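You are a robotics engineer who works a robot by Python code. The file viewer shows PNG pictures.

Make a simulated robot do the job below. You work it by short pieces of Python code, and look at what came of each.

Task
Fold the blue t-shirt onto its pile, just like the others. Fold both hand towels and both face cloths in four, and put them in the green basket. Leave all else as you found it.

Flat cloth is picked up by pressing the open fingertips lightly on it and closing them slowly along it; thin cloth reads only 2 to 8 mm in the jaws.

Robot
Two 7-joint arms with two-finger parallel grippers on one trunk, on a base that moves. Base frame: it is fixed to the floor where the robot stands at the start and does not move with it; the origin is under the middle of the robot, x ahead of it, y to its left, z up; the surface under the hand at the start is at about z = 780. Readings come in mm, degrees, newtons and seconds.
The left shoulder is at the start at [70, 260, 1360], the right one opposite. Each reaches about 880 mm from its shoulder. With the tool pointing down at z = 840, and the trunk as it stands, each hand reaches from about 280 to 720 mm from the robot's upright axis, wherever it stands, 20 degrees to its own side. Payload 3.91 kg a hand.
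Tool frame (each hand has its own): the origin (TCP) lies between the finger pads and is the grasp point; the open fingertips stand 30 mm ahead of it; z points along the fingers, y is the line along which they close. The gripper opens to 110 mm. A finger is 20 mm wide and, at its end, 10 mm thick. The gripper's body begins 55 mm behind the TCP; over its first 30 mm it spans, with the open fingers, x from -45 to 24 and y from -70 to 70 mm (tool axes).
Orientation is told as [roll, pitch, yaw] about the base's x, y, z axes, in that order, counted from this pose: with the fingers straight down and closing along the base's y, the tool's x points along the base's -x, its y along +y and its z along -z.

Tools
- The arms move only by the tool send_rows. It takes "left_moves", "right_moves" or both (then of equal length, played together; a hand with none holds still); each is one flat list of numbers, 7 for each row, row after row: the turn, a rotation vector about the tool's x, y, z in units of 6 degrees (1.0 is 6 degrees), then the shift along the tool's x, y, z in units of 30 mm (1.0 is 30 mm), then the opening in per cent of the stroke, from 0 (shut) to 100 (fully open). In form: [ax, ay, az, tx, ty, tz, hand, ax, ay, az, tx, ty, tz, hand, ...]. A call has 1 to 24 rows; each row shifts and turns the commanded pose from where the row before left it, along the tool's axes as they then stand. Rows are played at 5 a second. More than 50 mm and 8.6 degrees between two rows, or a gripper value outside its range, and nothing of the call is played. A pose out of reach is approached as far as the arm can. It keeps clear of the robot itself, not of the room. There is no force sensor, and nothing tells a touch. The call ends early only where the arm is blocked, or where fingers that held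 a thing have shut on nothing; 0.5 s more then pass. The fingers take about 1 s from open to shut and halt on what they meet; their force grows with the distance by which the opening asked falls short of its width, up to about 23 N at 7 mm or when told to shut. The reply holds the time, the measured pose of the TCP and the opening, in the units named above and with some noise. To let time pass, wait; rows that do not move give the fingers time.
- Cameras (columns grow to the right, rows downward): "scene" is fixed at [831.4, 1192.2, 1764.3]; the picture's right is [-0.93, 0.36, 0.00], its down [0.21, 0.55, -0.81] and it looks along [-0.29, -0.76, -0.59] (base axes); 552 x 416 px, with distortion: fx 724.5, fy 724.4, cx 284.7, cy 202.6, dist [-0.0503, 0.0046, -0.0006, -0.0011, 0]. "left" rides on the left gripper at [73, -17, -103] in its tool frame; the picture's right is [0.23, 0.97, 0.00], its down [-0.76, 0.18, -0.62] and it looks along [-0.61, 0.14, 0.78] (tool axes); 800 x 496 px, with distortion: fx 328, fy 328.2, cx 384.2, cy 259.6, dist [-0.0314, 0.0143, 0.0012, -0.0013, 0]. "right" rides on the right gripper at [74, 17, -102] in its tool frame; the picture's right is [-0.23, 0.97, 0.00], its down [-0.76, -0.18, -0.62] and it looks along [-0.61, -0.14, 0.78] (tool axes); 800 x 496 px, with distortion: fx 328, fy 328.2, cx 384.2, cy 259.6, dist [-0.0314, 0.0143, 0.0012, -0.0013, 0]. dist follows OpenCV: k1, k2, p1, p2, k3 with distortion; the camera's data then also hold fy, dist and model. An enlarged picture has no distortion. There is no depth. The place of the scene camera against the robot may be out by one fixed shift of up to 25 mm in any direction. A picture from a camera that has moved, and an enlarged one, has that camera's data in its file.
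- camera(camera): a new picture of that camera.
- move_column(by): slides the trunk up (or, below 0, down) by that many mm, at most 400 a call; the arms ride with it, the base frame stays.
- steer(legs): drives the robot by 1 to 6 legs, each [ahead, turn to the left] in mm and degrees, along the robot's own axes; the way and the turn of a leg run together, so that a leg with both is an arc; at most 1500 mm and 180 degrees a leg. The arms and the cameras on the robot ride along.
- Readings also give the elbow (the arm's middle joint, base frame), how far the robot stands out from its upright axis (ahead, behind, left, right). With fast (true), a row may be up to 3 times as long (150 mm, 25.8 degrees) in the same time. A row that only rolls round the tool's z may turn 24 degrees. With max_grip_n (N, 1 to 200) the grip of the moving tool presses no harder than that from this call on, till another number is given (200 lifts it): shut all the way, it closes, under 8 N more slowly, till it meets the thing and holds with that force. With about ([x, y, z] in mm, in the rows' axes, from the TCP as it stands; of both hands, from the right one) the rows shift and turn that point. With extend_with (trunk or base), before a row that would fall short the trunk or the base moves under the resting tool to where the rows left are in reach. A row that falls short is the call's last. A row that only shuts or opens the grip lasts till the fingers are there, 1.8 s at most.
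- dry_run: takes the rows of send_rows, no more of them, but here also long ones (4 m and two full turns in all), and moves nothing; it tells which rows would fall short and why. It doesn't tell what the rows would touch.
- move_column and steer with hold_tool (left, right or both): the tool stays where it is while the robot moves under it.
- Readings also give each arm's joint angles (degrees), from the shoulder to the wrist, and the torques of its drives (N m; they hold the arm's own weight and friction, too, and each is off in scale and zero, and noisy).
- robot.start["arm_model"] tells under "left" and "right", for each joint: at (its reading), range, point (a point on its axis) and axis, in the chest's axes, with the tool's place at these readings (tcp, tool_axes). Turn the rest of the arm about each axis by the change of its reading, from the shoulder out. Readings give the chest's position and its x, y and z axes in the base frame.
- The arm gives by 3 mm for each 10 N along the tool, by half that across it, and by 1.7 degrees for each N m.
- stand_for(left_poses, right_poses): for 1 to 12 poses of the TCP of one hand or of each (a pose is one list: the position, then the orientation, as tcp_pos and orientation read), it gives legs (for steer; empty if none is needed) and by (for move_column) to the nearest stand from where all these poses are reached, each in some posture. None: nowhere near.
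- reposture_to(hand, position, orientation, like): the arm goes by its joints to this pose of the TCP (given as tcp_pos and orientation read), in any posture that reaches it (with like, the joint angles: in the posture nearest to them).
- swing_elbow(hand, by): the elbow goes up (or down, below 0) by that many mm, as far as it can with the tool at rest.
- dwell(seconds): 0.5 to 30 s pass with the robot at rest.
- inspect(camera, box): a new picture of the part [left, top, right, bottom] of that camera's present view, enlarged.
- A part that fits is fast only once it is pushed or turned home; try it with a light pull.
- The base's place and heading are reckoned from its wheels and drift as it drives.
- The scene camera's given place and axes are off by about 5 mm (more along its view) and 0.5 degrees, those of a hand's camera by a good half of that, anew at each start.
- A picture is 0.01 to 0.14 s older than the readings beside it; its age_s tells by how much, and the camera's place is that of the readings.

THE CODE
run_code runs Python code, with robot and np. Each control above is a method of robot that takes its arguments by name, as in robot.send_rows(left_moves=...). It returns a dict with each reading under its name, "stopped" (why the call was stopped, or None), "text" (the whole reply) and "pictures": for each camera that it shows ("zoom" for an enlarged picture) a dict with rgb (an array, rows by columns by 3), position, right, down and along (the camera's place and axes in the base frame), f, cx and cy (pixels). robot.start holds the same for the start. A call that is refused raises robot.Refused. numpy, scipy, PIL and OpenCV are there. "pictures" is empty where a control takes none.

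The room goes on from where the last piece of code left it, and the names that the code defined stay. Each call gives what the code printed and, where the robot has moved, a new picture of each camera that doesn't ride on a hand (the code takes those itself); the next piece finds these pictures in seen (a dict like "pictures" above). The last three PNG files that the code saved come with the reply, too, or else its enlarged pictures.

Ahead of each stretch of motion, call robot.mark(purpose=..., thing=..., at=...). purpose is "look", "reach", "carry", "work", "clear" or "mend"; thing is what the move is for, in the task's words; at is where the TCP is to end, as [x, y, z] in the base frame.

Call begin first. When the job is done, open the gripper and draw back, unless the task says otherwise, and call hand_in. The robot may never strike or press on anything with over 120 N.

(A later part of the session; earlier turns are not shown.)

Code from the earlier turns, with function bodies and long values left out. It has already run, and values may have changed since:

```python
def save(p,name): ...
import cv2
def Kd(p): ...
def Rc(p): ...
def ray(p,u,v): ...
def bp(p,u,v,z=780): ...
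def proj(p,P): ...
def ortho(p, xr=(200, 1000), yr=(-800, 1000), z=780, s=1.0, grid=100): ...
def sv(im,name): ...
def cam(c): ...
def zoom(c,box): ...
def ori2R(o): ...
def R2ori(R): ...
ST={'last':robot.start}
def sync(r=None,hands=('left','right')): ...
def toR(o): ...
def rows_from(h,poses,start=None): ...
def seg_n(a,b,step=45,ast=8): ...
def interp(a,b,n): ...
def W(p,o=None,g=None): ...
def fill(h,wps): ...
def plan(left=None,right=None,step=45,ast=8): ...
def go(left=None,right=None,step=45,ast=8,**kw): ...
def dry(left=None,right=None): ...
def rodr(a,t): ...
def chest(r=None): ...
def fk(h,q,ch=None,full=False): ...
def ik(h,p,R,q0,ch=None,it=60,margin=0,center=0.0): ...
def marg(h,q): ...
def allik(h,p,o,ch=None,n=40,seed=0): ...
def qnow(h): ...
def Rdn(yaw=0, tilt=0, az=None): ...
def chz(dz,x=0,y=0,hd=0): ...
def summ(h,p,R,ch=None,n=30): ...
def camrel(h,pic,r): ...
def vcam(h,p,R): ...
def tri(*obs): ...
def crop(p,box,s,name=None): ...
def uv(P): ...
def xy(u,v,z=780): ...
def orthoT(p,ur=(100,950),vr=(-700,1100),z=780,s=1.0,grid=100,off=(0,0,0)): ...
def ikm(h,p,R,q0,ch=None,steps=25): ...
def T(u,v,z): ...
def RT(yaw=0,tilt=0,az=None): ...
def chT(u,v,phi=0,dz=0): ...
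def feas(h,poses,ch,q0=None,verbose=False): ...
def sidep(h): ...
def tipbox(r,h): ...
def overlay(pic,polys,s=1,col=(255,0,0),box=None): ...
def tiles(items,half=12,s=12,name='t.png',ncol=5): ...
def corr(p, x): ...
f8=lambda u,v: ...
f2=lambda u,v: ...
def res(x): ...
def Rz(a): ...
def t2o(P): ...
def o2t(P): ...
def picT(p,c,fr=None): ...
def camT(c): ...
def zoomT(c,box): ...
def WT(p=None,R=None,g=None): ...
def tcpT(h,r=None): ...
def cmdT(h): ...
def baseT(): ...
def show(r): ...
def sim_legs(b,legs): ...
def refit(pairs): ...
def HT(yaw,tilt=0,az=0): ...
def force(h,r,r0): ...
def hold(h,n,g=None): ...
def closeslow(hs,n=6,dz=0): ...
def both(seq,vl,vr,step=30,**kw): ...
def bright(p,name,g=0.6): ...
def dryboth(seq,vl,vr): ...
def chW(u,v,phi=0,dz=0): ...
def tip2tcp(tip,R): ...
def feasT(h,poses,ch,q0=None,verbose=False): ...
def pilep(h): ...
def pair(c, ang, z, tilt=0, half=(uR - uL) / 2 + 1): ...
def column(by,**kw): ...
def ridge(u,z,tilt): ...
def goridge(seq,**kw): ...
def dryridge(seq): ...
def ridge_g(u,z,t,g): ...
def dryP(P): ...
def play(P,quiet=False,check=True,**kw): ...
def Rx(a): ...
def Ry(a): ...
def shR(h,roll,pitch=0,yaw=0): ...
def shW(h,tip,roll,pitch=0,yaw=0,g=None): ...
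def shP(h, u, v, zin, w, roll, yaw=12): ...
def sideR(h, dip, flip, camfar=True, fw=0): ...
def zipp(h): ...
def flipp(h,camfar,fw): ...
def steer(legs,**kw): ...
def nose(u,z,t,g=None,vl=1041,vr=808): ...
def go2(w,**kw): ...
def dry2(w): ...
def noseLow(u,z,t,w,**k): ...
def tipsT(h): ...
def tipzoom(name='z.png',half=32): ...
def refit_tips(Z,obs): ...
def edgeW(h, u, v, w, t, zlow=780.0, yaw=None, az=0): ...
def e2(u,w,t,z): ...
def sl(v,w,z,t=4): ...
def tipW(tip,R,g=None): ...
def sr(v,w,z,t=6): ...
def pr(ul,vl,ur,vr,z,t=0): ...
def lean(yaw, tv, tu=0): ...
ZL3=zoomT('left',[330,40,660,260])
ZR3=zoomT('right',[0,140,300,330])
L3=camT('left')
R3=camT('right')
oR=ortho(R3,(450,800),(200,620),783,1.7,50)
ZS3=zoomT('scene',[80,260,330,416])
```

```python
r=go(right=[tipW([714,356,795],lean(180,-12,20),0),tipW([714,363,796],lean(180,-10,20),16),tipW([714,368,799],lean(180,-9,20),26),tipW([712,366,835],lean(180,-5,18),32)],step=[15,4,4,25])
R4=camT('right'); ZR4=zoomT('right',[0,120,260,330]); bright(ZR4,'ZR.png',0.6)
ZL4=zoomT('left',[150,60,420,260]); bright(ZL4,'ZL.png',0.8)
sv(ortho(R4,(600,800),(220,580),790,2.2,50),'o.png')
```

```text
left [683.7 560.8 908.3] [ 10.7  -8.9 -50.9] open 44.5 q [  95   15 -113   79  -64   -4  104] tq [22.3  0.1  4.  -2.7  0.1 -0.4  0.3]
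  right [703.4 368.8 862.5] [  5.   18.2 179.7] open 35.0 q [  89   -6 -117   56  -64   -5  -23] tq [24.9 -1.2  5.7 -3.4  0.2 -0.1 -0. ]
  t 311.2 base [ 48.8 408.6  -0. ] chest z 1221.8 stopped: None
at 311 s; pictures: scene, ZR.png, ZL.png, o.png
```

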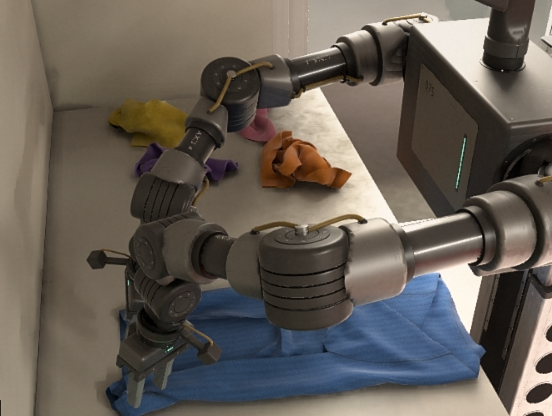

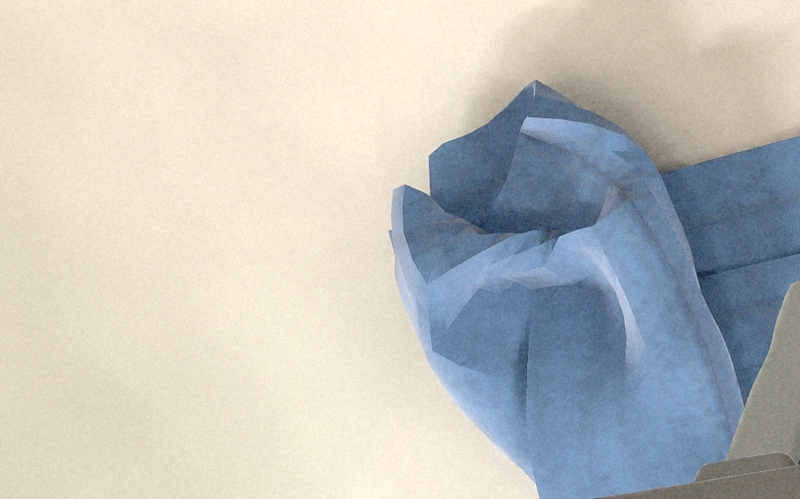

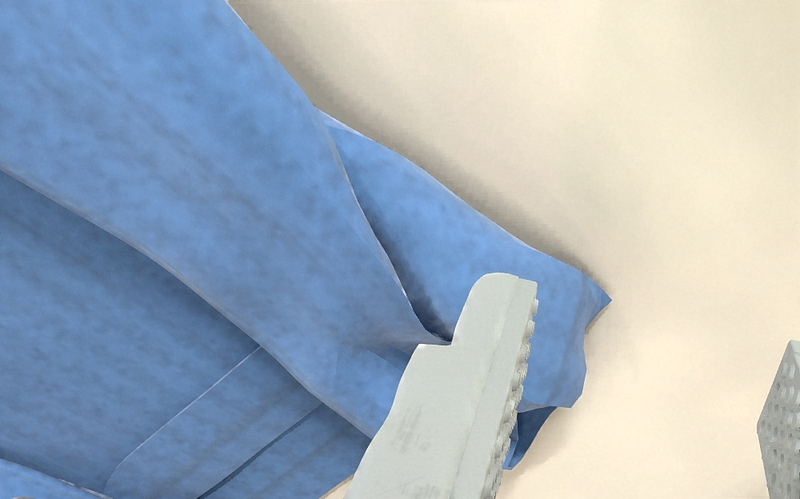

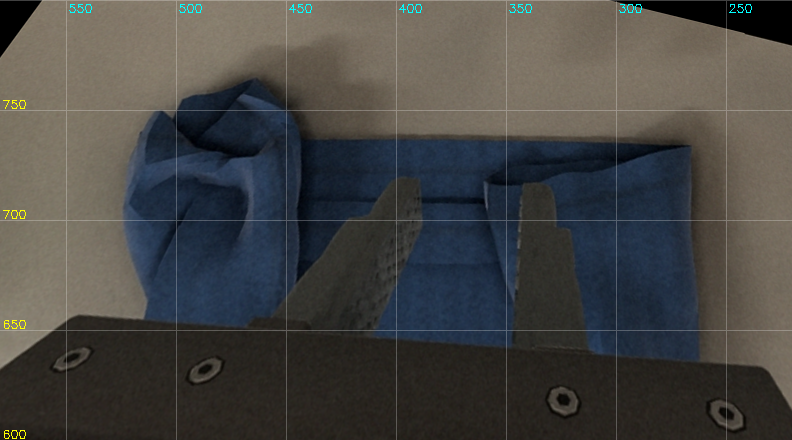

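```python
for a,b in (((160,170),(527,120)),((258,222),(615,185)),((183,128),(536,80)),((115,190),(430,155)),((65,225),(402,185)),((232,268),(560,238)),((290,395),(635,358)),((335,375),(690,320))):
    print(a,b,tri((ZR3,*a),(ZR4,*b)))
for p in ((160,345),(68,352),(57,352)): pass
print([proj(ZS3,np.array([q])).round() for q in ([756,470,800],[750,510,800])])
sv(cv2.resize(np.asarray(ZS3['rgb'])[290:417,30:230],None,fx=4,fy=4,interpolation=cv2.INTER_CUBIC),'z.png')
```

```text
(160, 170) (527, 120) (array([755.7, 463.8, 800. ]), [0.1, 0.1])
(258, 222) (615, 185) (array([737.4, 453.6, 793.3]), [0.9, 0.9])
(183, 128) (536, 80) (array([764.3, 463.1, 790.4]), [0.2, 0.2])
(115, 190) (430, 155) (array([754.9, 500.5, 784.4]), [0.1, 0.1])
(65, 225) (402, 185) (array([749.3, 499.4, 799.9]), [0.1, 0.1])
(232, 268) (560, 238) (array([727.7, 476.3, 787. ]), [0.6, 0.6])
(290, 395) (635, 358) (array([694.5, 462.7, 801.4]), [0.0, 0.0])
(335, 375) (690, 320) (array([699.3, 444.7, 802.6]), [1.5, 1.5])
[array([[ 69., 356.]]), array([[ 79., 396.]])]
at 311 s; pictures: z.png
```

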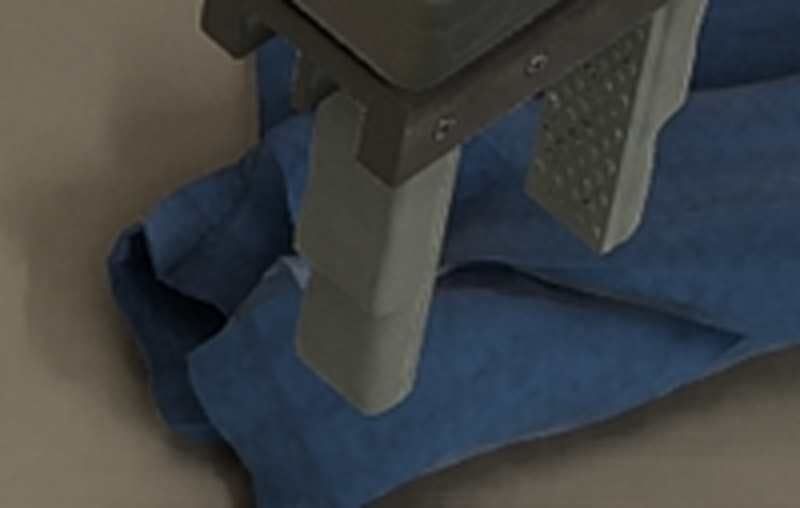

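```python
robot.mark(purpose='mend',thing='blue t-shirt left hem corner',at=t2o([738,461,818]).tolist())
steer([[46,0]])
RL=lean(12,6,14)
w=[(tipW([735,500,860],lean(-10,3,14),42),tipW([725,300,870],lean(130,0,8),45)),(tipW([738,461,832],RL,42),tipW([715,270,880],HT(90),55))]
dry(left=[w[0][0],w[1][0],tipW([746,461,789],RL)],right=[w[0][1],w[1][1],w[1][1]])
```

```text
left [732.9 560.9 905.3] [ 10.5  -8.8 -50.8] open 44.5 q [  95   15 -113   78  -64   -4  104] tq [23.1 -0.1  4.3 -2.2  0.1 -0.3  0.2]
  right [752.2 368.6 859.9] [   5.    17.9 -179.8] open 35.0 q [  89   -6 -117   56  -64   -5  -24] tq [25.7 -1.6  5.5 -2.7  0.4  0.   0. ]
  t 312.8 base [ 98.  406.3  -0. ] chest z 1221.7 stopped: None
every row is in reach
at 313 s; pictures: scene
```

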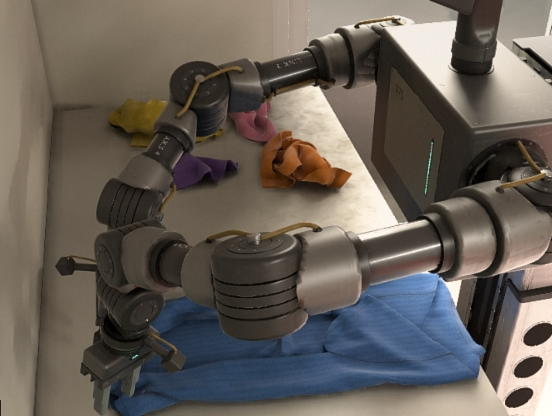

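```python
r=go2(w,step=35)
L5=camT('left'); R5=camT('right')
ZL5=zoomT('left',[270,60,540,230])
im=bright(ZL5,'ZL.png',0.8)
for q in ([755.7,463.8,800],[737.4,453.6,793.3],[749.3,499.4,799.9],[694.5,462.7,801.4]): print(proj(ZL5,np.array([q])).round())
bright(R5,'R.png',0.7)
```

```text
left [727.5 457.6 863.5] [  3.  -15.1  12.3] open 44.5 q [  85   -3 -104   56  -74  -12  163] tq [22.3  0.   3.3 -1.7  0.  -0.4  0.2]
  right [712.1 269.8 913.2] [-0.2  0.1 90. ] open 59.2 q [  95    9 -113   67  -71   13   59] tq [25.9  0.2  6.9 -2.8  0.1  0.2 -0. ]
  t 316.6 base [ 97.6 406.2  -0. ] chest z 1221.4 stopped: None
  err left [-3.3  0.3  2.6]
  err right [-2.9  0.2  3.2]
[[314. 371.]]
[[306. 257.]]
[[485. 409.]]
[[480.  88.]]
at 317 s; pictures: scene, ZL.png, R.png
```

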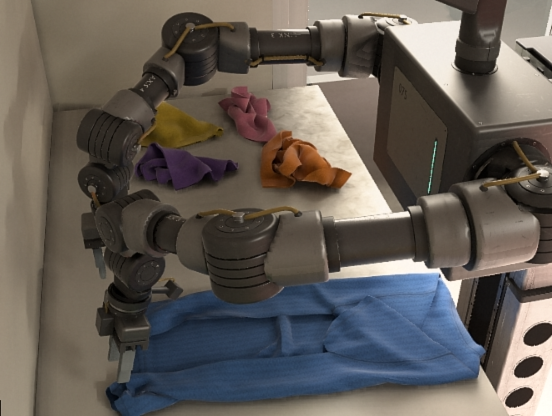

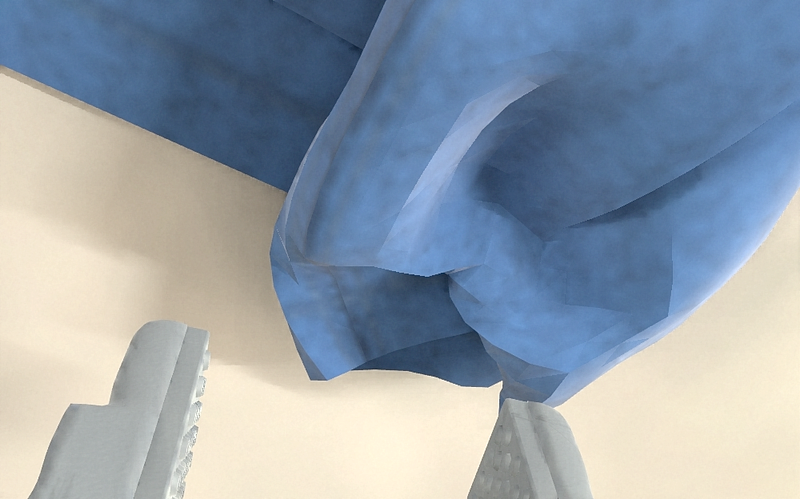

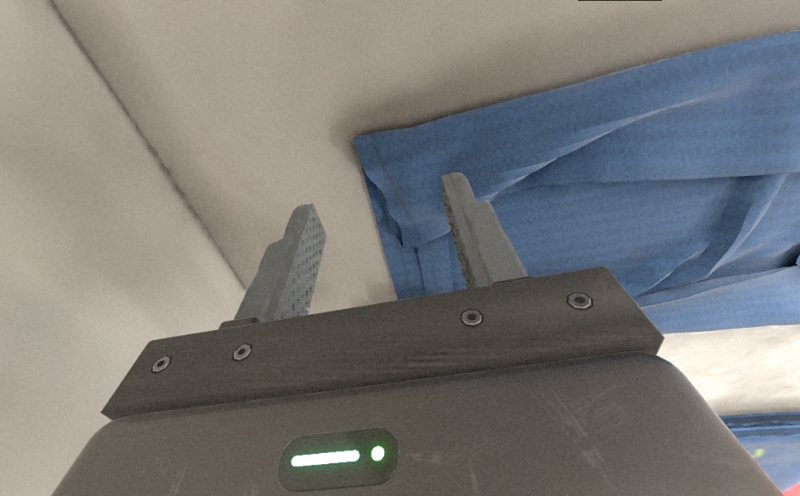

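```python
print(bp(ZL5,358,370,800),bp(ZL5,305,262,793),bp(ZL5,275,260,790),bp(ZL5,445,275,787))
r=go([tipW([750,466,786.5],RL,42)],step=22,quiet=True); print(tcpT('left')+30*RL[:,2])
r=closeslow(('left',),5)
robot.mark(purpose='mend',thing='blue t-shirt left hem flap',at=t2o([705,548,890]).tolist())
r=go([tipW([740,480,820],lean(8,6,14)),tipW([725,515,850],lean(4,4,14)),tipW([712,548,865],lean(0,0,14))],step=20)
L5=camT('left'); bright(L5,'L.png',0.75)
ZS3=zoomT('scene',[80,300,260,416]); bright(ZS3,'ZS.png',0.7)
```

```text
[751.6 471.5 800. ] [738.6 454.  793. ] [742.7 449.5 790. ] [733.1 480.8 787. ]
  err left [-3.4 -0.4  3. ]
[746.7 465.  789.5]
  left [739.3 462.1 818.6] [  3.1 -15.   12.2] open 3.1 q [  80   -6 -107   46  -69  -12  156] tq [22.2 -1.1  2.8 -2.1  0.  -0.4  0.2]
  right [712.1 269.6 913.1] [-0.2  0.1 90. ] open 59.2 q [  95    9 -113   67  -71   13   59] tq [26.1 -0.1  6.6 -2.2  0.2  0.1  0.1]
  t 320.2 base [ 97.6 406.2  -0. ] chest z 1221.4 stopped: None
  err left [-3.5 -0.2  3.2]
  left [701.1 548.6 896.9] [ -0.  -14.2   0.1] open 3.1 q [  88   17 -101   84  -73  -13  156] tq [21.4  0.8  4.7 -1.1  0.2 -0.4  0.2]
  right [712.2 269.5 913. ] [-0.2  0.1 90. ] open 59.2 q [  95    9 -113   67  -71   13   59] tq [25.8 -0.9  6.9 -3.   0.1  0.2 -0. ]
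  t 322.9 base [ 97.6 406.2  -0. ] chest z 1221.9 stopped: None
  err left [-3.5  1.1  2.8]
at 324 s; pictures: scene, L.png, ZS.png
```

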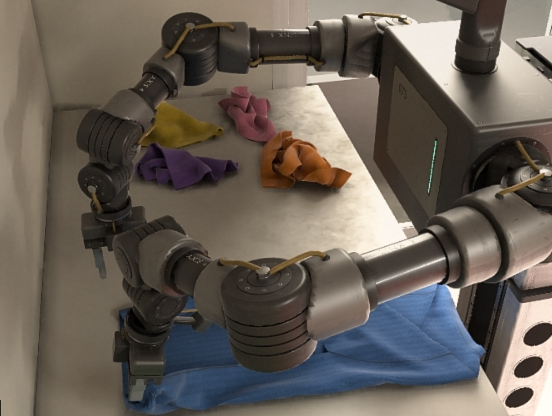

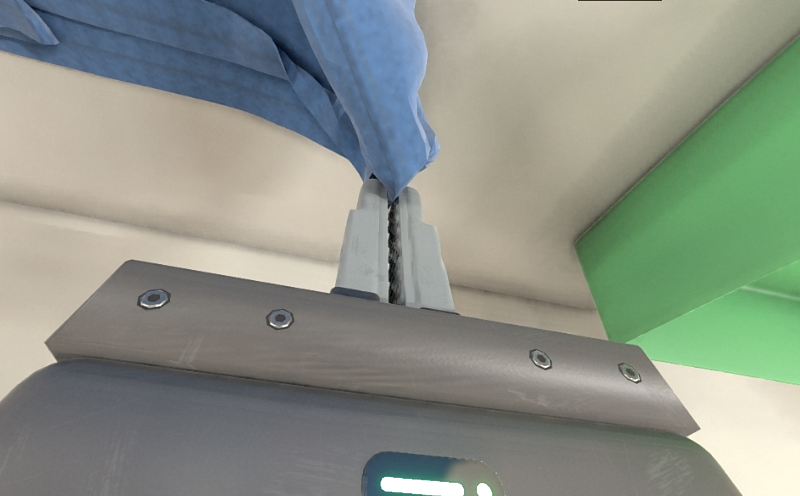

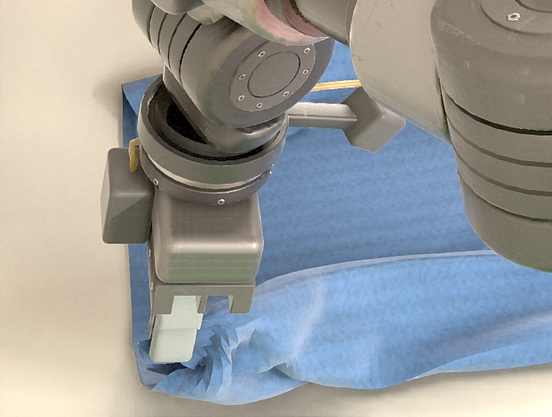

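```python
r=go([tipW([731,556,880],lean(0,0,14))],step=12)
L5=camT('left'); bright(L5,'L.png',0.75)
ZS3=zoomT('scene',[80,300,260,416]); bright(ZS3,'ZS.png',0.7)
```

```text
left [720.  556.5 912.1] [ -0.  -14.2   0.1] open 3.1 q [  90   17 -101   80  -73  -11  152] tq [22.5  0.9  4.3 -1.4  0.2 -0.3  0.2]
  right [712.1 269.6 913.1] [-0.2  0.1 90. ] open 59.2 q [  95    9 -113   67  -71   13   59] tq [25.9 -0.4  6.9 -2.5  0.1  0.2 -0. ]
  t 325.2 base [ 97.6 406.2  -0. ] chest z 1221.9 stopped: None
  err left [-3.6  1.1  3. ]
at 326 s; pictures: scene, L.png, ZS.png
```

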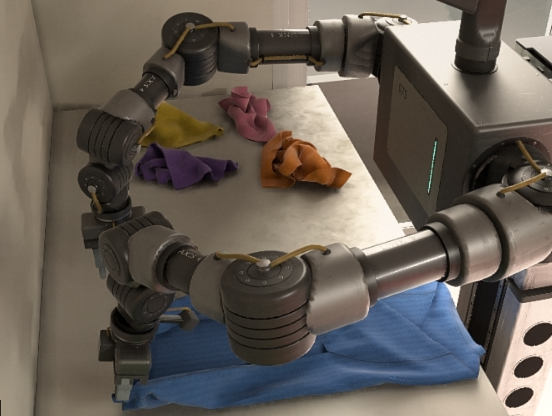

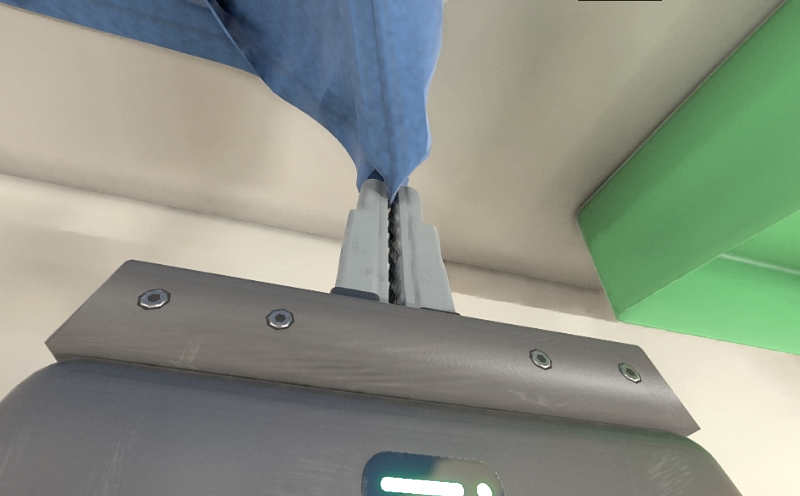

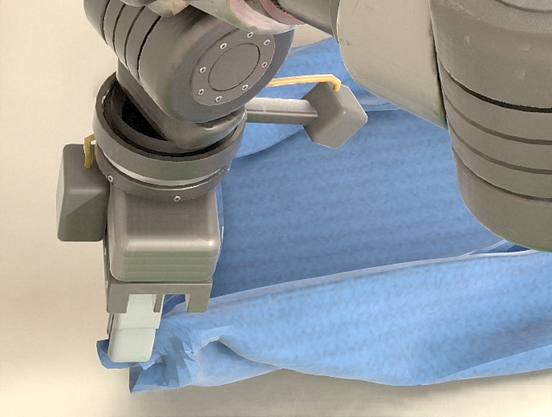

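```python
ZL5=zoomT('left',[170,0,510,210]); bright(ZL5,'ZL.png',0.75)
ZS3=zoomT('scene',[100,360,200,416]); bright(ZS3,'ZS.png',0.7)
print([bp(L5,x,y,z).round() for x,y,z in ((20,12,782),(200,62,782),(258,75,782),(300,105,790),(300,105,800),(340,140,810),(340,140,830))])
```

```text
[array([736., 339., 782.]), array([737., 434., 782.]), array([737., 470., 782.]), array([745., 498., 790.]), array([739., 500., 800.]), array([750., 527., 810.]), array([737., 529., 830.])]
at 326 s; pictures: ZL.png, ZS.png
```

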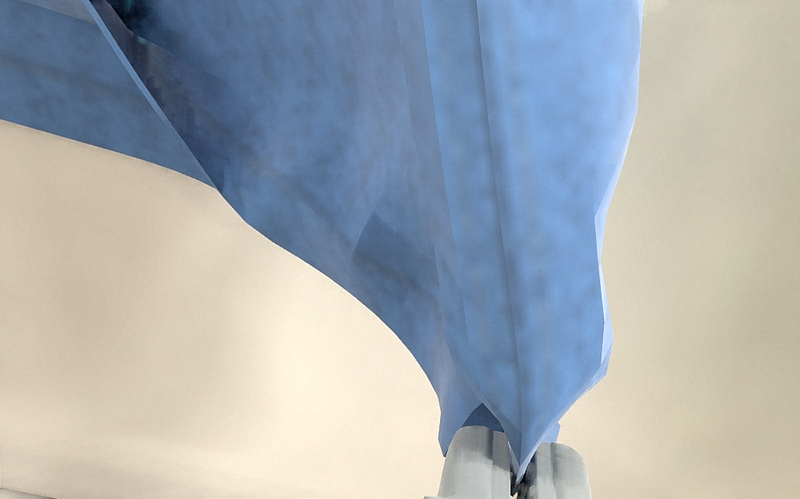

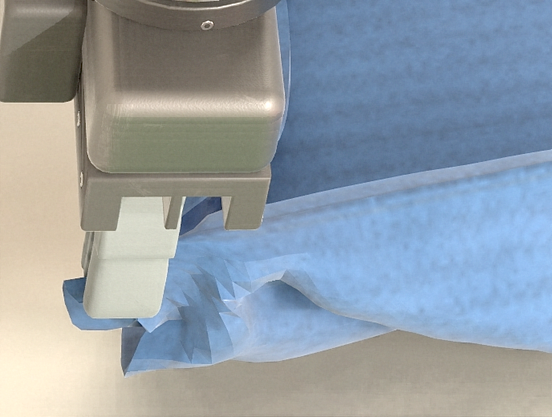

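```python
robot.mark(purpose='mend',thing='blue t-shirt left hem flap',at=t2o([722,450,826]).tolist())
wl=[tipW([729,520,877],lean(0,3,14)),tipW([729,490,860],lean(0,6,15)),tipW([730,468,835],lean(0,9,16)),tipW([731,456,803],lean(0,12,16))]
r=go(wl,step=16)
L5=camT('left'); bright(L5,'L.png',0.75)
ZS3=zoomT('scene',[80,300,260,416]); bright(ZS3,'ZS.png',0.7)
sv(ortho(L5,(600,800),(330,630),785,2,50),'o.png')
```

```text
left [719.6 450.4 833.5] [ 12.1 -16.3  -0. ] open 3.1 q [  82   -9 -110   51  -74  -14  154] tq [21.6 -1.4  2.2 -2.6 -0.3 -0.5  0.2]
  right [712.1 269.7 913.1] [-0.2  0.1 90. ] open 59.2 q [  95    9 -113   67  -71   13   59] tq [25.5  0.4  6.5 -2.4  0.2  0.1 -0. ]
  t 329.1 base [ 97.6 406.2  -0. ] chest z 1222.4 stopped: None
  err left [-3.2  1.2  2.3]
at 329 s; pictures: scene, L.png, ZS.png, o.png
```

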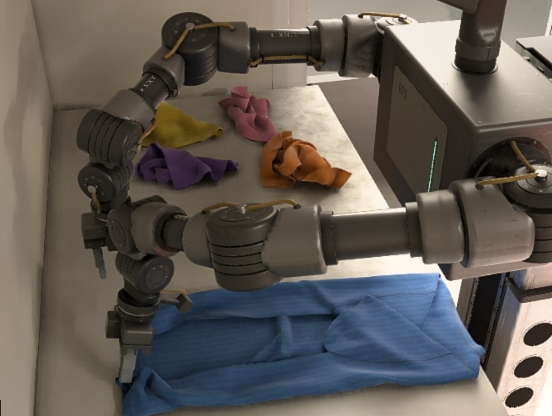

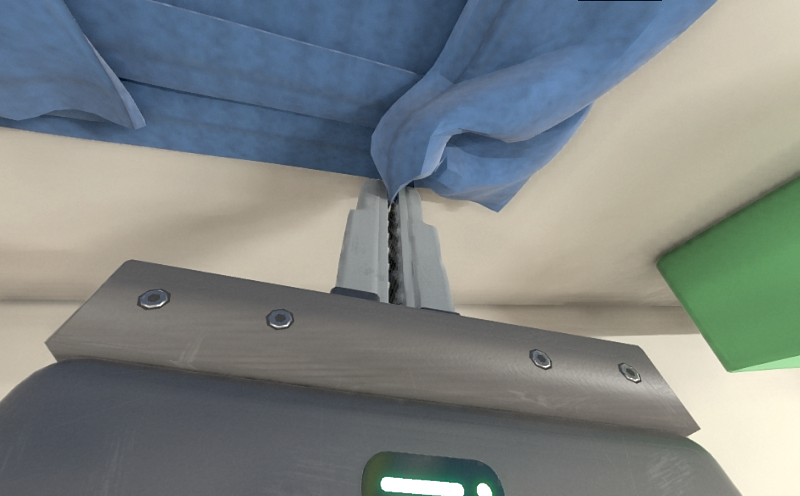

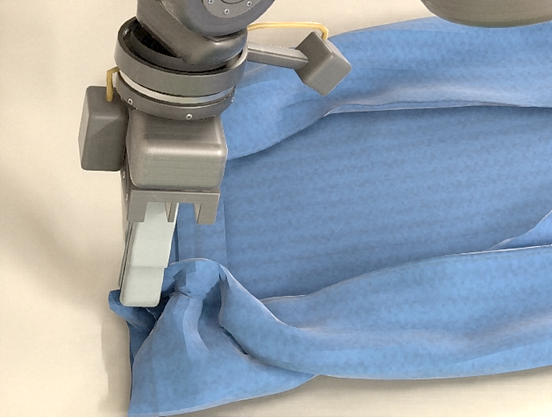

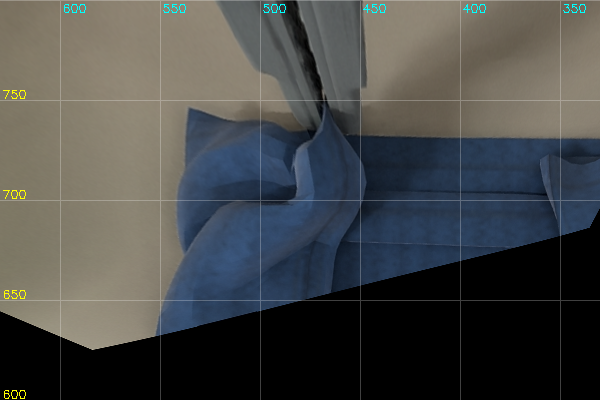

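```python
r=go([tipW([741,446,800],lean(-6,12,16)),tipW([746,440,792],lean(-10,12,16))],step=8)
L5=camT('left'); bright(L5,'L.png',0.75)
ZS3=zoomT('scene',[80,300,260,416]); bright(ZS3,'ZS.png',0.7)
sv(ortho(L5,(600,800),(330,630),785,2,50),'o.png')
```

```text
left [734.5 433.6 823. ] [ 14.8 -13.7 -10.2] open 3.1 q [  81  -16 -115   37  -71   -8  138] tq [21.6 -2.1  1.7 -2.9 -0.1 -0.5  0.2]
  right [712.1 269.2 913. ] [-0.2  0.  90. ] open 59.2 q [  95    9 -113   67  -71   13   59] tq [25.8 -0.   6.7 -2.3  0.2  0.1 -0.1]
  t 330.3 base [ 97.6 406.2  -0. ] chest z 1222.4 stopped: None
  err left [-3.4  0.4  2.8]
at 331 s; pictures: scene, L.png, ZS.png, o.png
```

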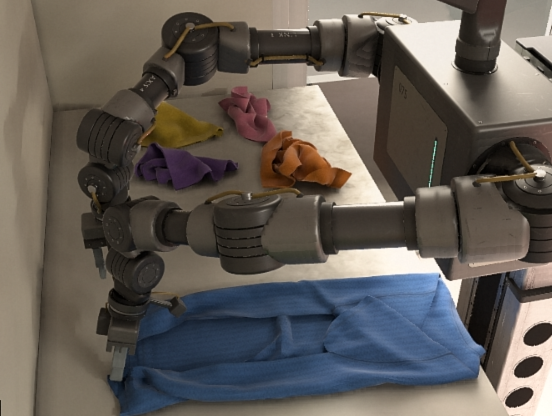

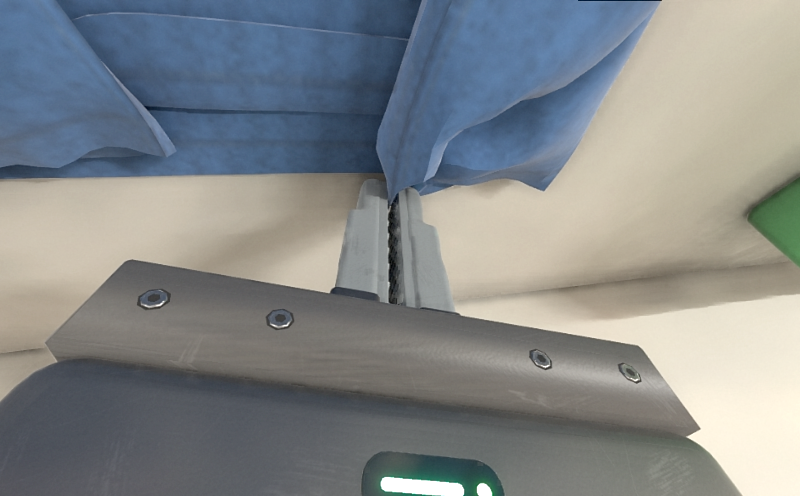

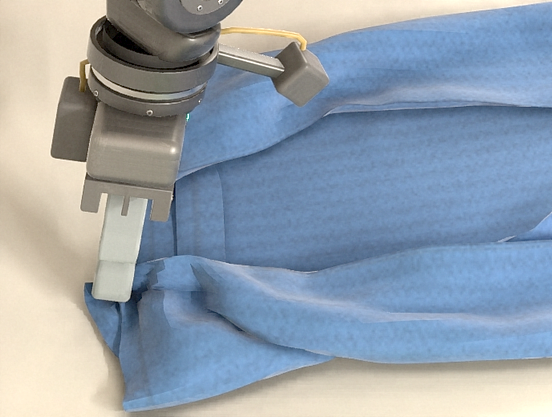

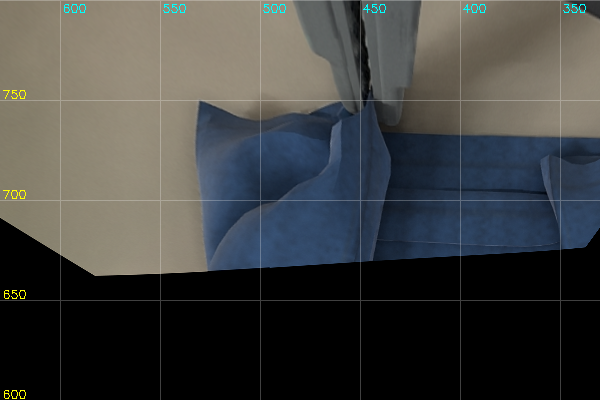

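```python
robot.mark(purpose='reach',thing='blue t-shirt hem',at=t2o([722,502,870]).tolist())
RLh=HT(-90,5,180); RRh=HT(90,5,180)
r=go([tipW([746,434,793],lean(-10,11,16),14),tipW([746,430,797],lean(-10,10,16),24),tipW([740,440,835],lean(-20,6,13),36)],step=[4,4,25],quiet=True)
r=go([tipW([722,504,845],HT(-90),46)],[tipW([716,294,845],HT(90),46)],step=30)
dry(left=[tipW([722,504,782],RLh,46)],right=[tipW([716,294,782],RRh,46)])
L6=camT('left'); R6=camT('right'); bright(L6,'L.png',0.75); bright(R6,'R.png',0.7)
sv(np.hstack([ortho(L6,(550,800),(420,600),785,2.4,50),ortho(R6,(550,800),(200,380),785,2.4,50)]),'o.png')
```

```text
err left [-3.7  0.8  2.8]
  left [718.4 504.9 877.6] [  0.2  -0.1 -90. ] open 49.0 q [  95    0 -126   61  -60   21   64] tq [22.8  0.3  2.5 -4.4 -0.2 -0.3  0.3]
  right [712.5 293.8 877.8] [-0.1 -0.  90. ] open 50.0 q [  91    5 -114   62  -69   12   59] tq [26.4  0.5  6.3 -2.5  0.2  0.2  0. ]
  t 335.5 base [ 97.6 406.2  -0. ] chest z 1220.7 stopped: None
  err left [-3.4  1.4  2.6]
  err right [-3.5  0.4  2.8]
every row is in reach
at 336 s; pictures: scene, L.png, R.png, o.png
```

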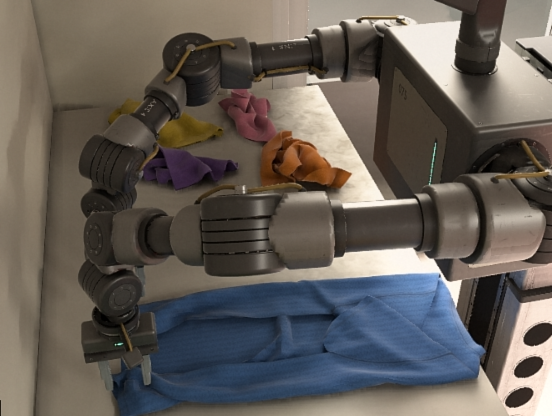

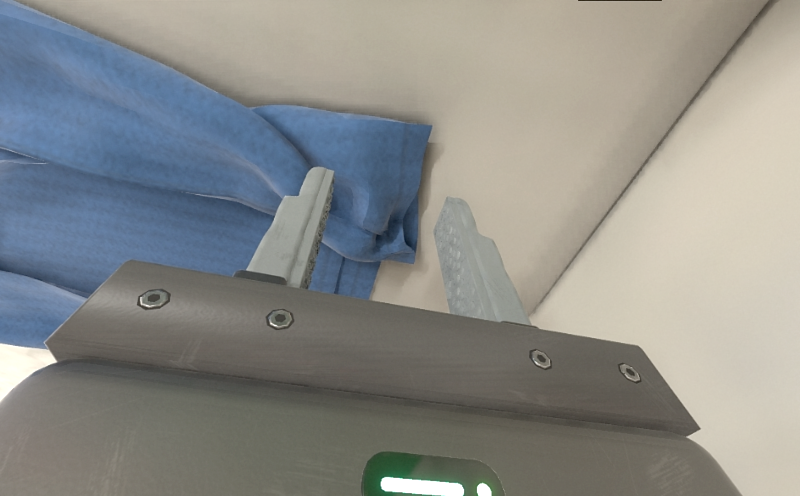

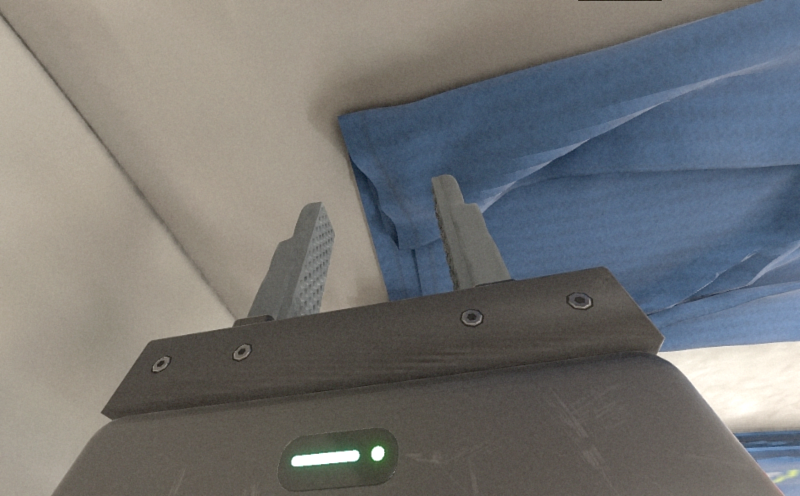

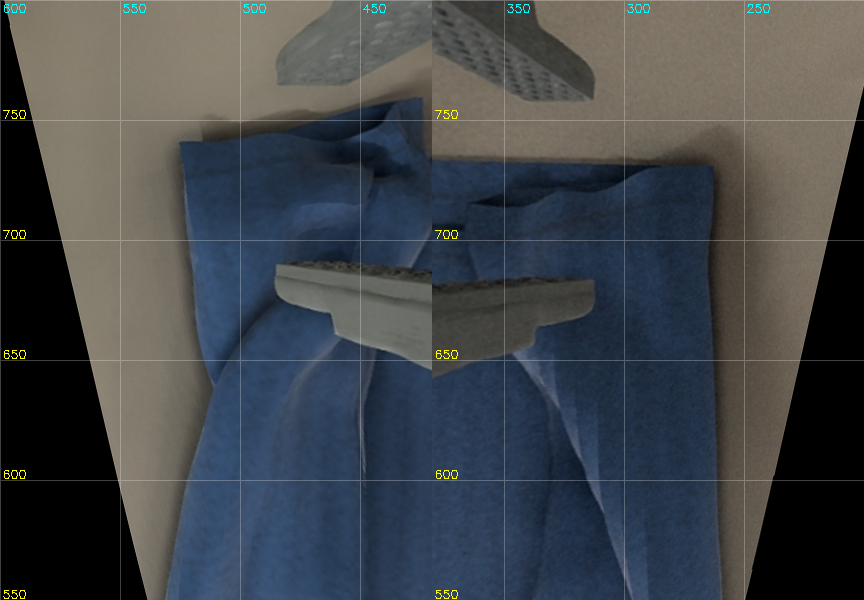

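```python
def fixbias(hs=('left','right')):
    # make CMD agree with the measured pose (free air only)
    sync(ST['last'],hs)
r0=robot.dwell(seconds=0.5) if False else ST['last']
fixbias()
robot.mark(purpose='reach',thing='blue t-shirt hem',at=t2o([724,497,810]).tolist())
wl=edgeW('left',746,497,44,3,778.5,yaw=-90,az=180); wr=edgeW('right',735,292,44,3,778.5,yaw=90,az=180)
up=lambda w,d:(w[0]+np.array([0,0,d]),w[1],w[2])
r=go([up(wl,10),wl],[up(wr,10),wr],step=[25,5])
print(force('left',r,r0),force('right',r,r0))
r=closeslow(('left','right'),7)
L6=camT('left'); R6=camT('right'); bright(L6,'L.png',0.75); bright(R6,'R.png',0.7)
```

```text
left [724.8 496.9 814.1] [ -3.1   0.1 -90.1] open 43.2 q [  86   -8 -133   40  -58   31   58] tq [19.6 -0.7  0.6 -4.5  0.1 -0.5  0.2]
  right [714.4 292.2 813.4] [ 3.1 -0.2 89.9] open 44.2 q [  84    0 -119   46  -66   18   51] tq [22.3 -0.8  4.4 -2.3  0.1  0.2 -0. ]
  t 337.2 base [ 97.6 406.2  -0. ] chest z 1220.8 stopped: None
  err left [-0.8  0.   4. ]
  err right [-0.2  0.2  3.3]
[ 2.4 -1.2 -7.5] [ 0.5  0.9 -8. ]
  left [725.1 496.5 814.9] [ -3.    0.1 -89.9] open 7.5 q [  86   -8 -133   40  -58   31   58] tq [19.7  0.2  0.4 -4.1 -0.  -0.5  0.2]
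  right [713.3 292.  814.3] [ 2.8 -0.2 90. ] open 8.2 q [  84    0 -118   48  -66   17   52] tq [22.2 -0.5  4.  -2.9  0.7 -0.2 -0.1]
  t 345.7 base [ 97.6 406.2  -0. ] chest z 1220.7 stopped: None
  err left [-0.6 -0.4  4.8]
  err right [-1.3  0.2  4.2]
at 347 s; pictures: scene, L.png, R.png
```

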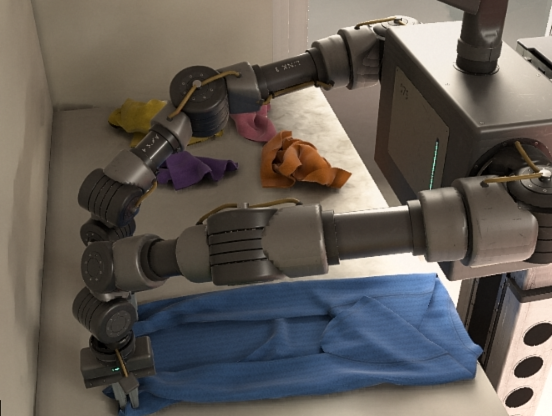

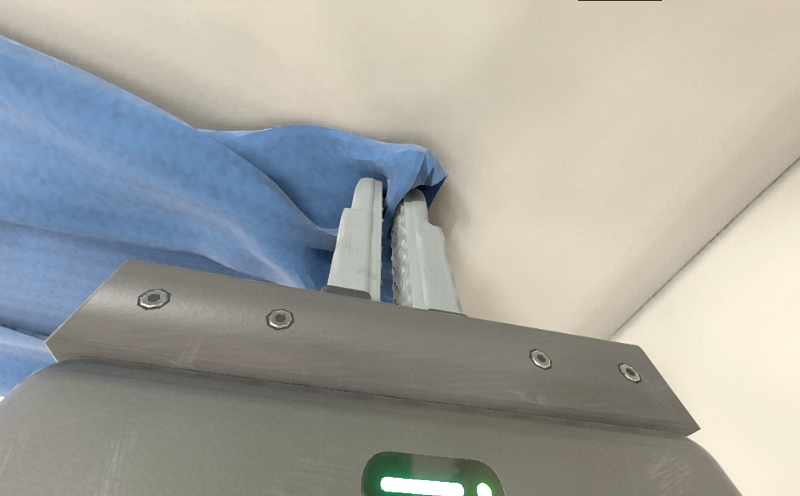

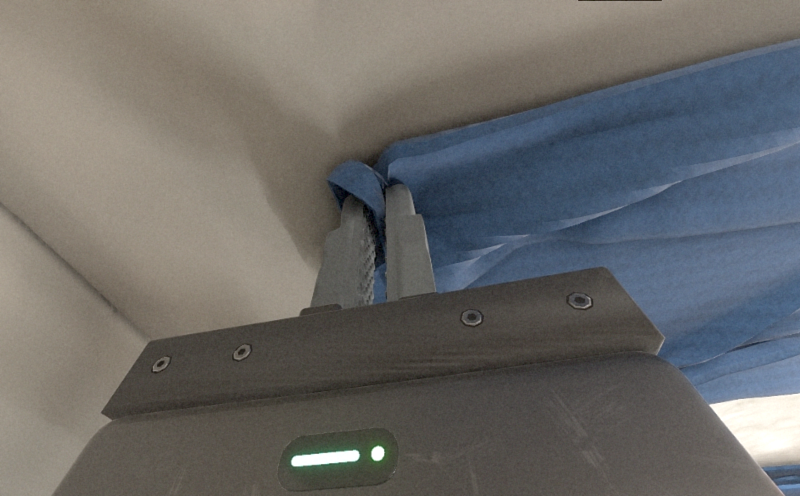

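```python
Sp=camT('scene'); ZS=zoomT('scene',[330,255,510,395]); bright(ZS,'ZS.png',0.7)
sv(ortho(Sp,(0,780),(200,620),790,1.2,50),'o.png')
qL=ST['last']['left_joint angles']
for dz in (-140,-80,-20):
    print('dz',dz,'up',[feasT('left',[(tip2tcp([u,497,z],HT(-90,t)),HT(-90,t))],chW(97.6,406,0,dz),q0=qL)[0] for u,z,t in ((620,900,0),(505,1030,0),(505,1030,15),(430,1080,0),(430,1080,15))])
    for rel in (370,420,470,520,570):
        print('   rel',rel,[feasT('left',[(tip2tcp([rel,497,800],HT(-90,t)),HT(-90,t))],chW(0,406,0,dz),q0=qL)[0] for t in (20,30,40,50,60)])
```

```text
dz -140 up [25, 20, 9, 8, -2]
   rel 370 [14, 1, 8, 2, 18]
   rel 420 [18, 11, 15, 11, 3]
   rel 470 [21, 16, 7, 19, 12]
   rel 520 [23, 21, 14, 3, 20]
   rel 570 [25, 24, 21, 34, 29]
dz -80 up [25, 20, 9, 6, -9]
   rel 370 [14, 3, 16, 8, 0]
   rel 420 [18, 11, 23, 16, 7]
   rel 470 [22, 18, 8, 25, 16]
   rel 520 [25, 23, 35, 33, 21]
   rel 570 [27, 27, 41, 40, 13]
dz -20 up [24, 22, 12, 6, -7]
   rel 370 [16, 6, 23, 14, 5]
   rel 420 [21, 16, 3, 22, 12]
   rel 470 [25, 24, 36, 19, 15]
   rel 520 [28, 42, 42, 25, 5]
   rel 570 [30, 39, 43, 42, 19]
at 351 s; pictures: ZS.png, o.png
```

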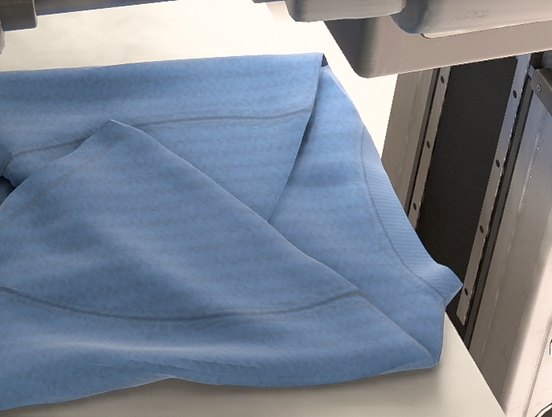

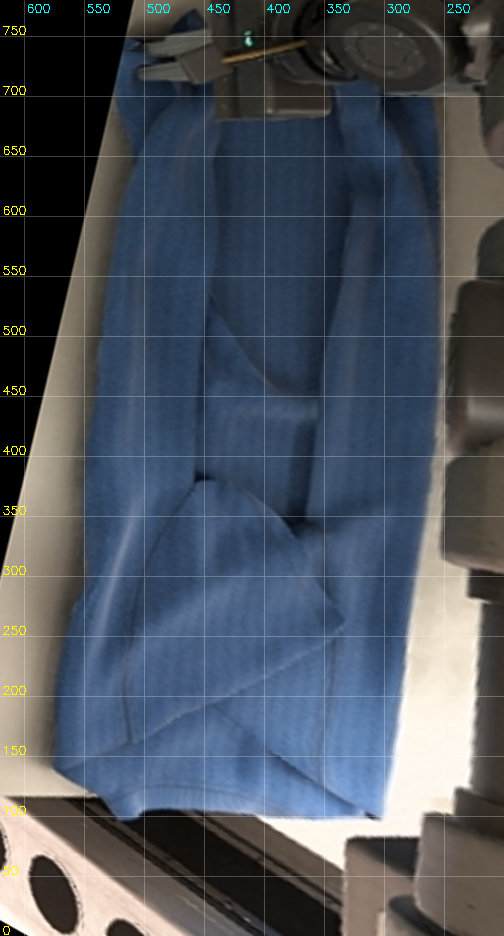

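```python
o=ortho(Sp,(0,500),(-620,680),780,0.9,100); sv(o,'o.png')
print([bp(ZS,x,y,780).round() for x,y in ((502,417),(462,340),(385,165),(394,80))])
print([bp(ZS,x,y,786).round() for x,y in ((437,365),(462,290),(322,55),(330,68),(445,300))])
```

```text
[array([113., 613., 780.]), array([110., 554., 780.]), array([ 94., 406., 780.]), array([ 54., 330., 780.])]
[array([136., 573., 786.]), array([ 96., 522., 786.]), array([ 95., 301., 786.]), array([ 95., 315., 786.]), array([110., 527., 786.])]
at 351 s; pictures: o.png
```

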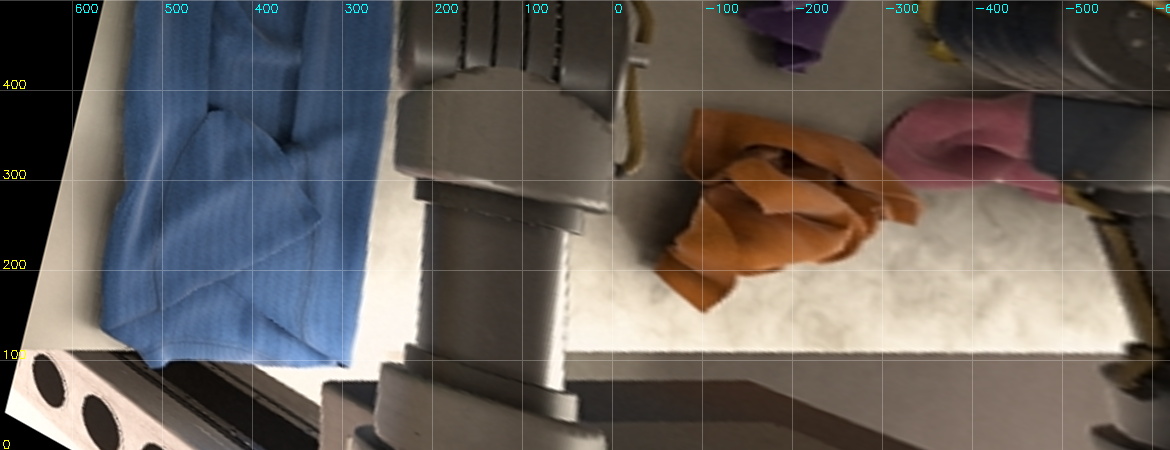

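```python
def hemW(u,v,z,yaw,t,half=103,g=0):
    b=np.array([-np.sin(np.radians(yaw)),np.cos(np.radians(yaw)),0]);c=np.array([u,v,z])
    return tipW(c+half*b,HT(-90+yaw,t,yaw),g),tipW(c-half*b,HT(90+yaw,t,yaw),g)
robot.mark(purpose='work',thing='blue t-shirt: fold hem to shoulders',at=t2o([470,497,1075]).tolist())
w=[hemW(712,394.5,800,2,-2),hemW(620,394.5,897,0,0,104),hemW(480,394.5,1040,-3,0,105)]
r=go2(w,step=[12,28,32])
L6=camT('left'); R6=camT('right'); bright(L6,'L.png',0.75); bright(R6,'R.png',0.7)
```

```text
left [ 485.5  497.9 1071.1] [ -0.1   0.1 -92.9] open 3.4 q [ 118   14 -100  126  -71   20  110] tq [16.6  1.3  3.7 -3.8 -0.1 -0.1  0.2]
  right [ 473.7  290.5 1069.5] [-0.2 -0.1 87.1] open 3.7 q [ 120   18 -101  132  -70   19  117] tq [18.1 -0.2  7.1 -2.9  0.1  0.2  0. ]
  t 355.9 base [ 97.6 406.2  -0. ] chest z 1221.8 stopped: None
at 356 s; pictures: scene, L.png, R.png
```

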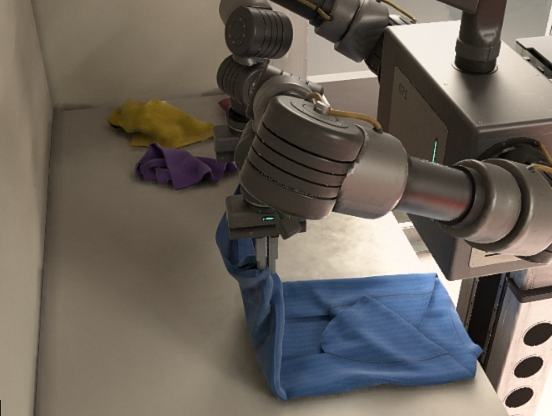

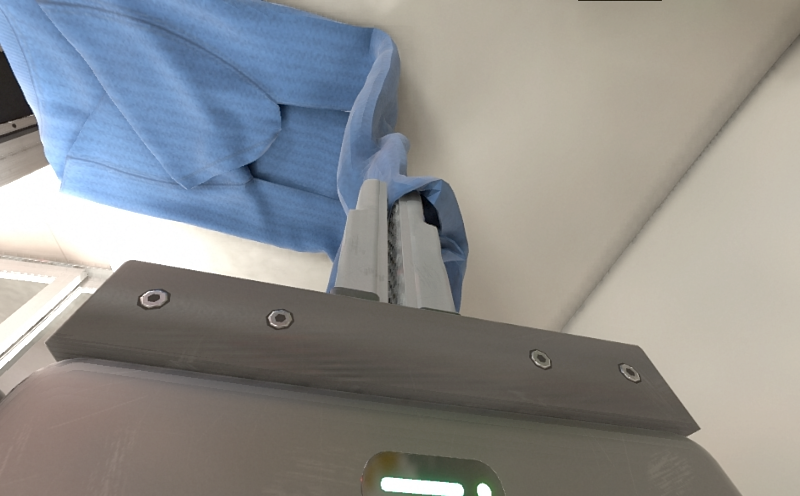

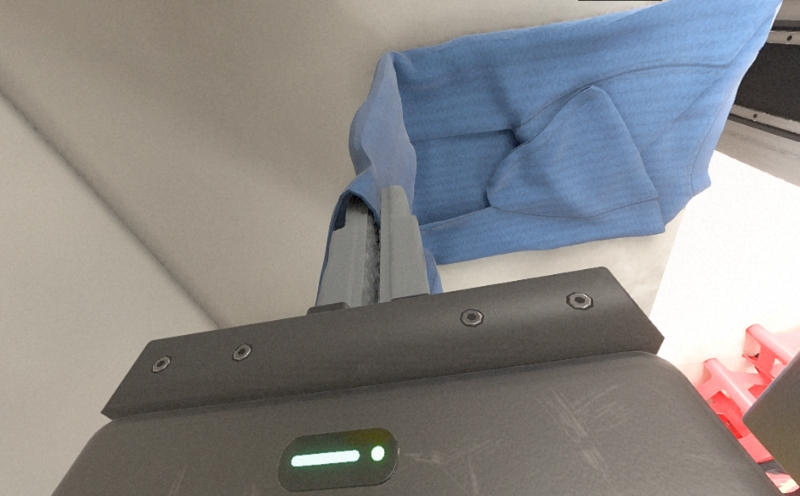

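```python
Z1=zoomT('left',[290,110,530,320]); bright(Z1,'ZL.png',0.75)
Z2=zoomT('right',[270,110,510,320]); bright(Z2,'ZR.png',0.65)
Z3=zoomT('scene',[170,190,360,410]); bright(Z3,'ZS.png',0.6)
```

```text
at 356 s; pictures: ZL.png, ZR.png, ZS.png
```

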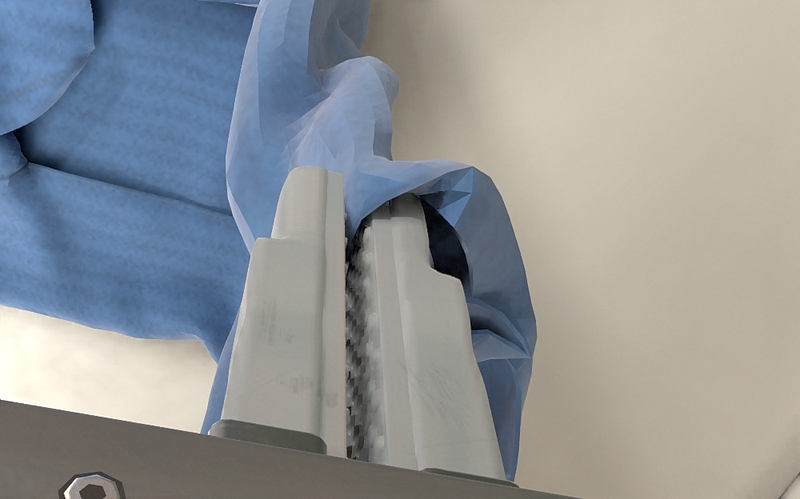

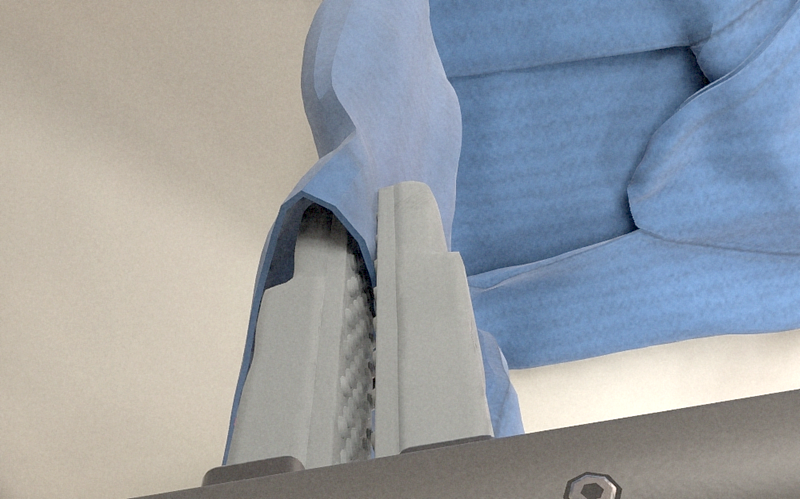

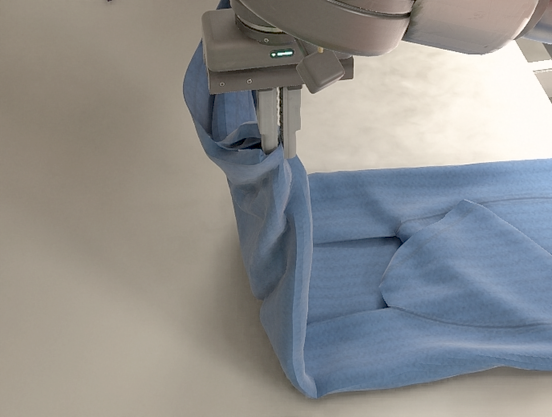

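```python
robot.mark(purpose='work',thing='blue t-shirt: fold hem to shoulders',at=t2o([350,497,1070]).tolist())
steer([[-130,0]])
steer([[-255,0]],hold_tool='both')
L6=camT('left'); R6=camT('right'); bright(L6,'L.png',0.75); bright(R6,'R.png',0.7)
w=[hemW(300,413,1030,-7,12,106),hemW(215,424,925,-8,28,106),hemW(150,432,840,-8,38,106),hemW(128,435,805,-8,42,106)]
dry2(w)
```

```text
left [ 360.5  498.  1070. ] [ -0.2   0.1 -93. ] open 3.4 q [ 118   14 -100  126  -71   20  110] tq [16.6  2.2  3.8 -3.6 -0.1 -0.2  0.2]
  right [ 348.9  290.7 1068.7] [-0.1 -0.1 87.1] open 3.7 q [ 119   18 -101  132  -70   19  117] tq [17.6  0.7  6.8 -3.4  0.3  0.3 -0. ]
  t 357.6 base [-31.1 407.7   0.3] chest z 1221.7 stopped: None
  left [ 373.3  497.7 1070.4] [  0.    0.  -93.1] open 3.4 q [ 113   -5 -126   52  -73   41   52] tq [22.2  3.   1.7 -5.7 -0.1 -0.2  0.2]
  right [ 361.6  290.5 1069.7] [-0.2 -0.1 87. ] open 3.7 q [ 114    2 -122   62  -73   35   61] tq [25.3  1.4  5.1 -4.9  0.1  0.2  0. ]
  t 363.6 base [-273.   412.4    0.1] chest z 1221.7 stopped: None
left hand would fall short: row 4 (row 4: joint 3, 5 at its end (1 is at the shoulder); short by 29.0 mm and 3.0 degrees; another posture of the arm reaches the last pose; with extend_with the robot looks for a place from which the rows are in reach)
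right hand would fall short: row 3, 4 (row 3: joint 2, 5 at its end (1 is at the shoulder); short by 10.0 mm and 1.0 degrees; the last pose is in reach with the trunk moved by 50.0 mm; with extend_with the robot looks for a place from which the rows are in reach)
at 364 s; pictures: scene, L.png, R.png
```

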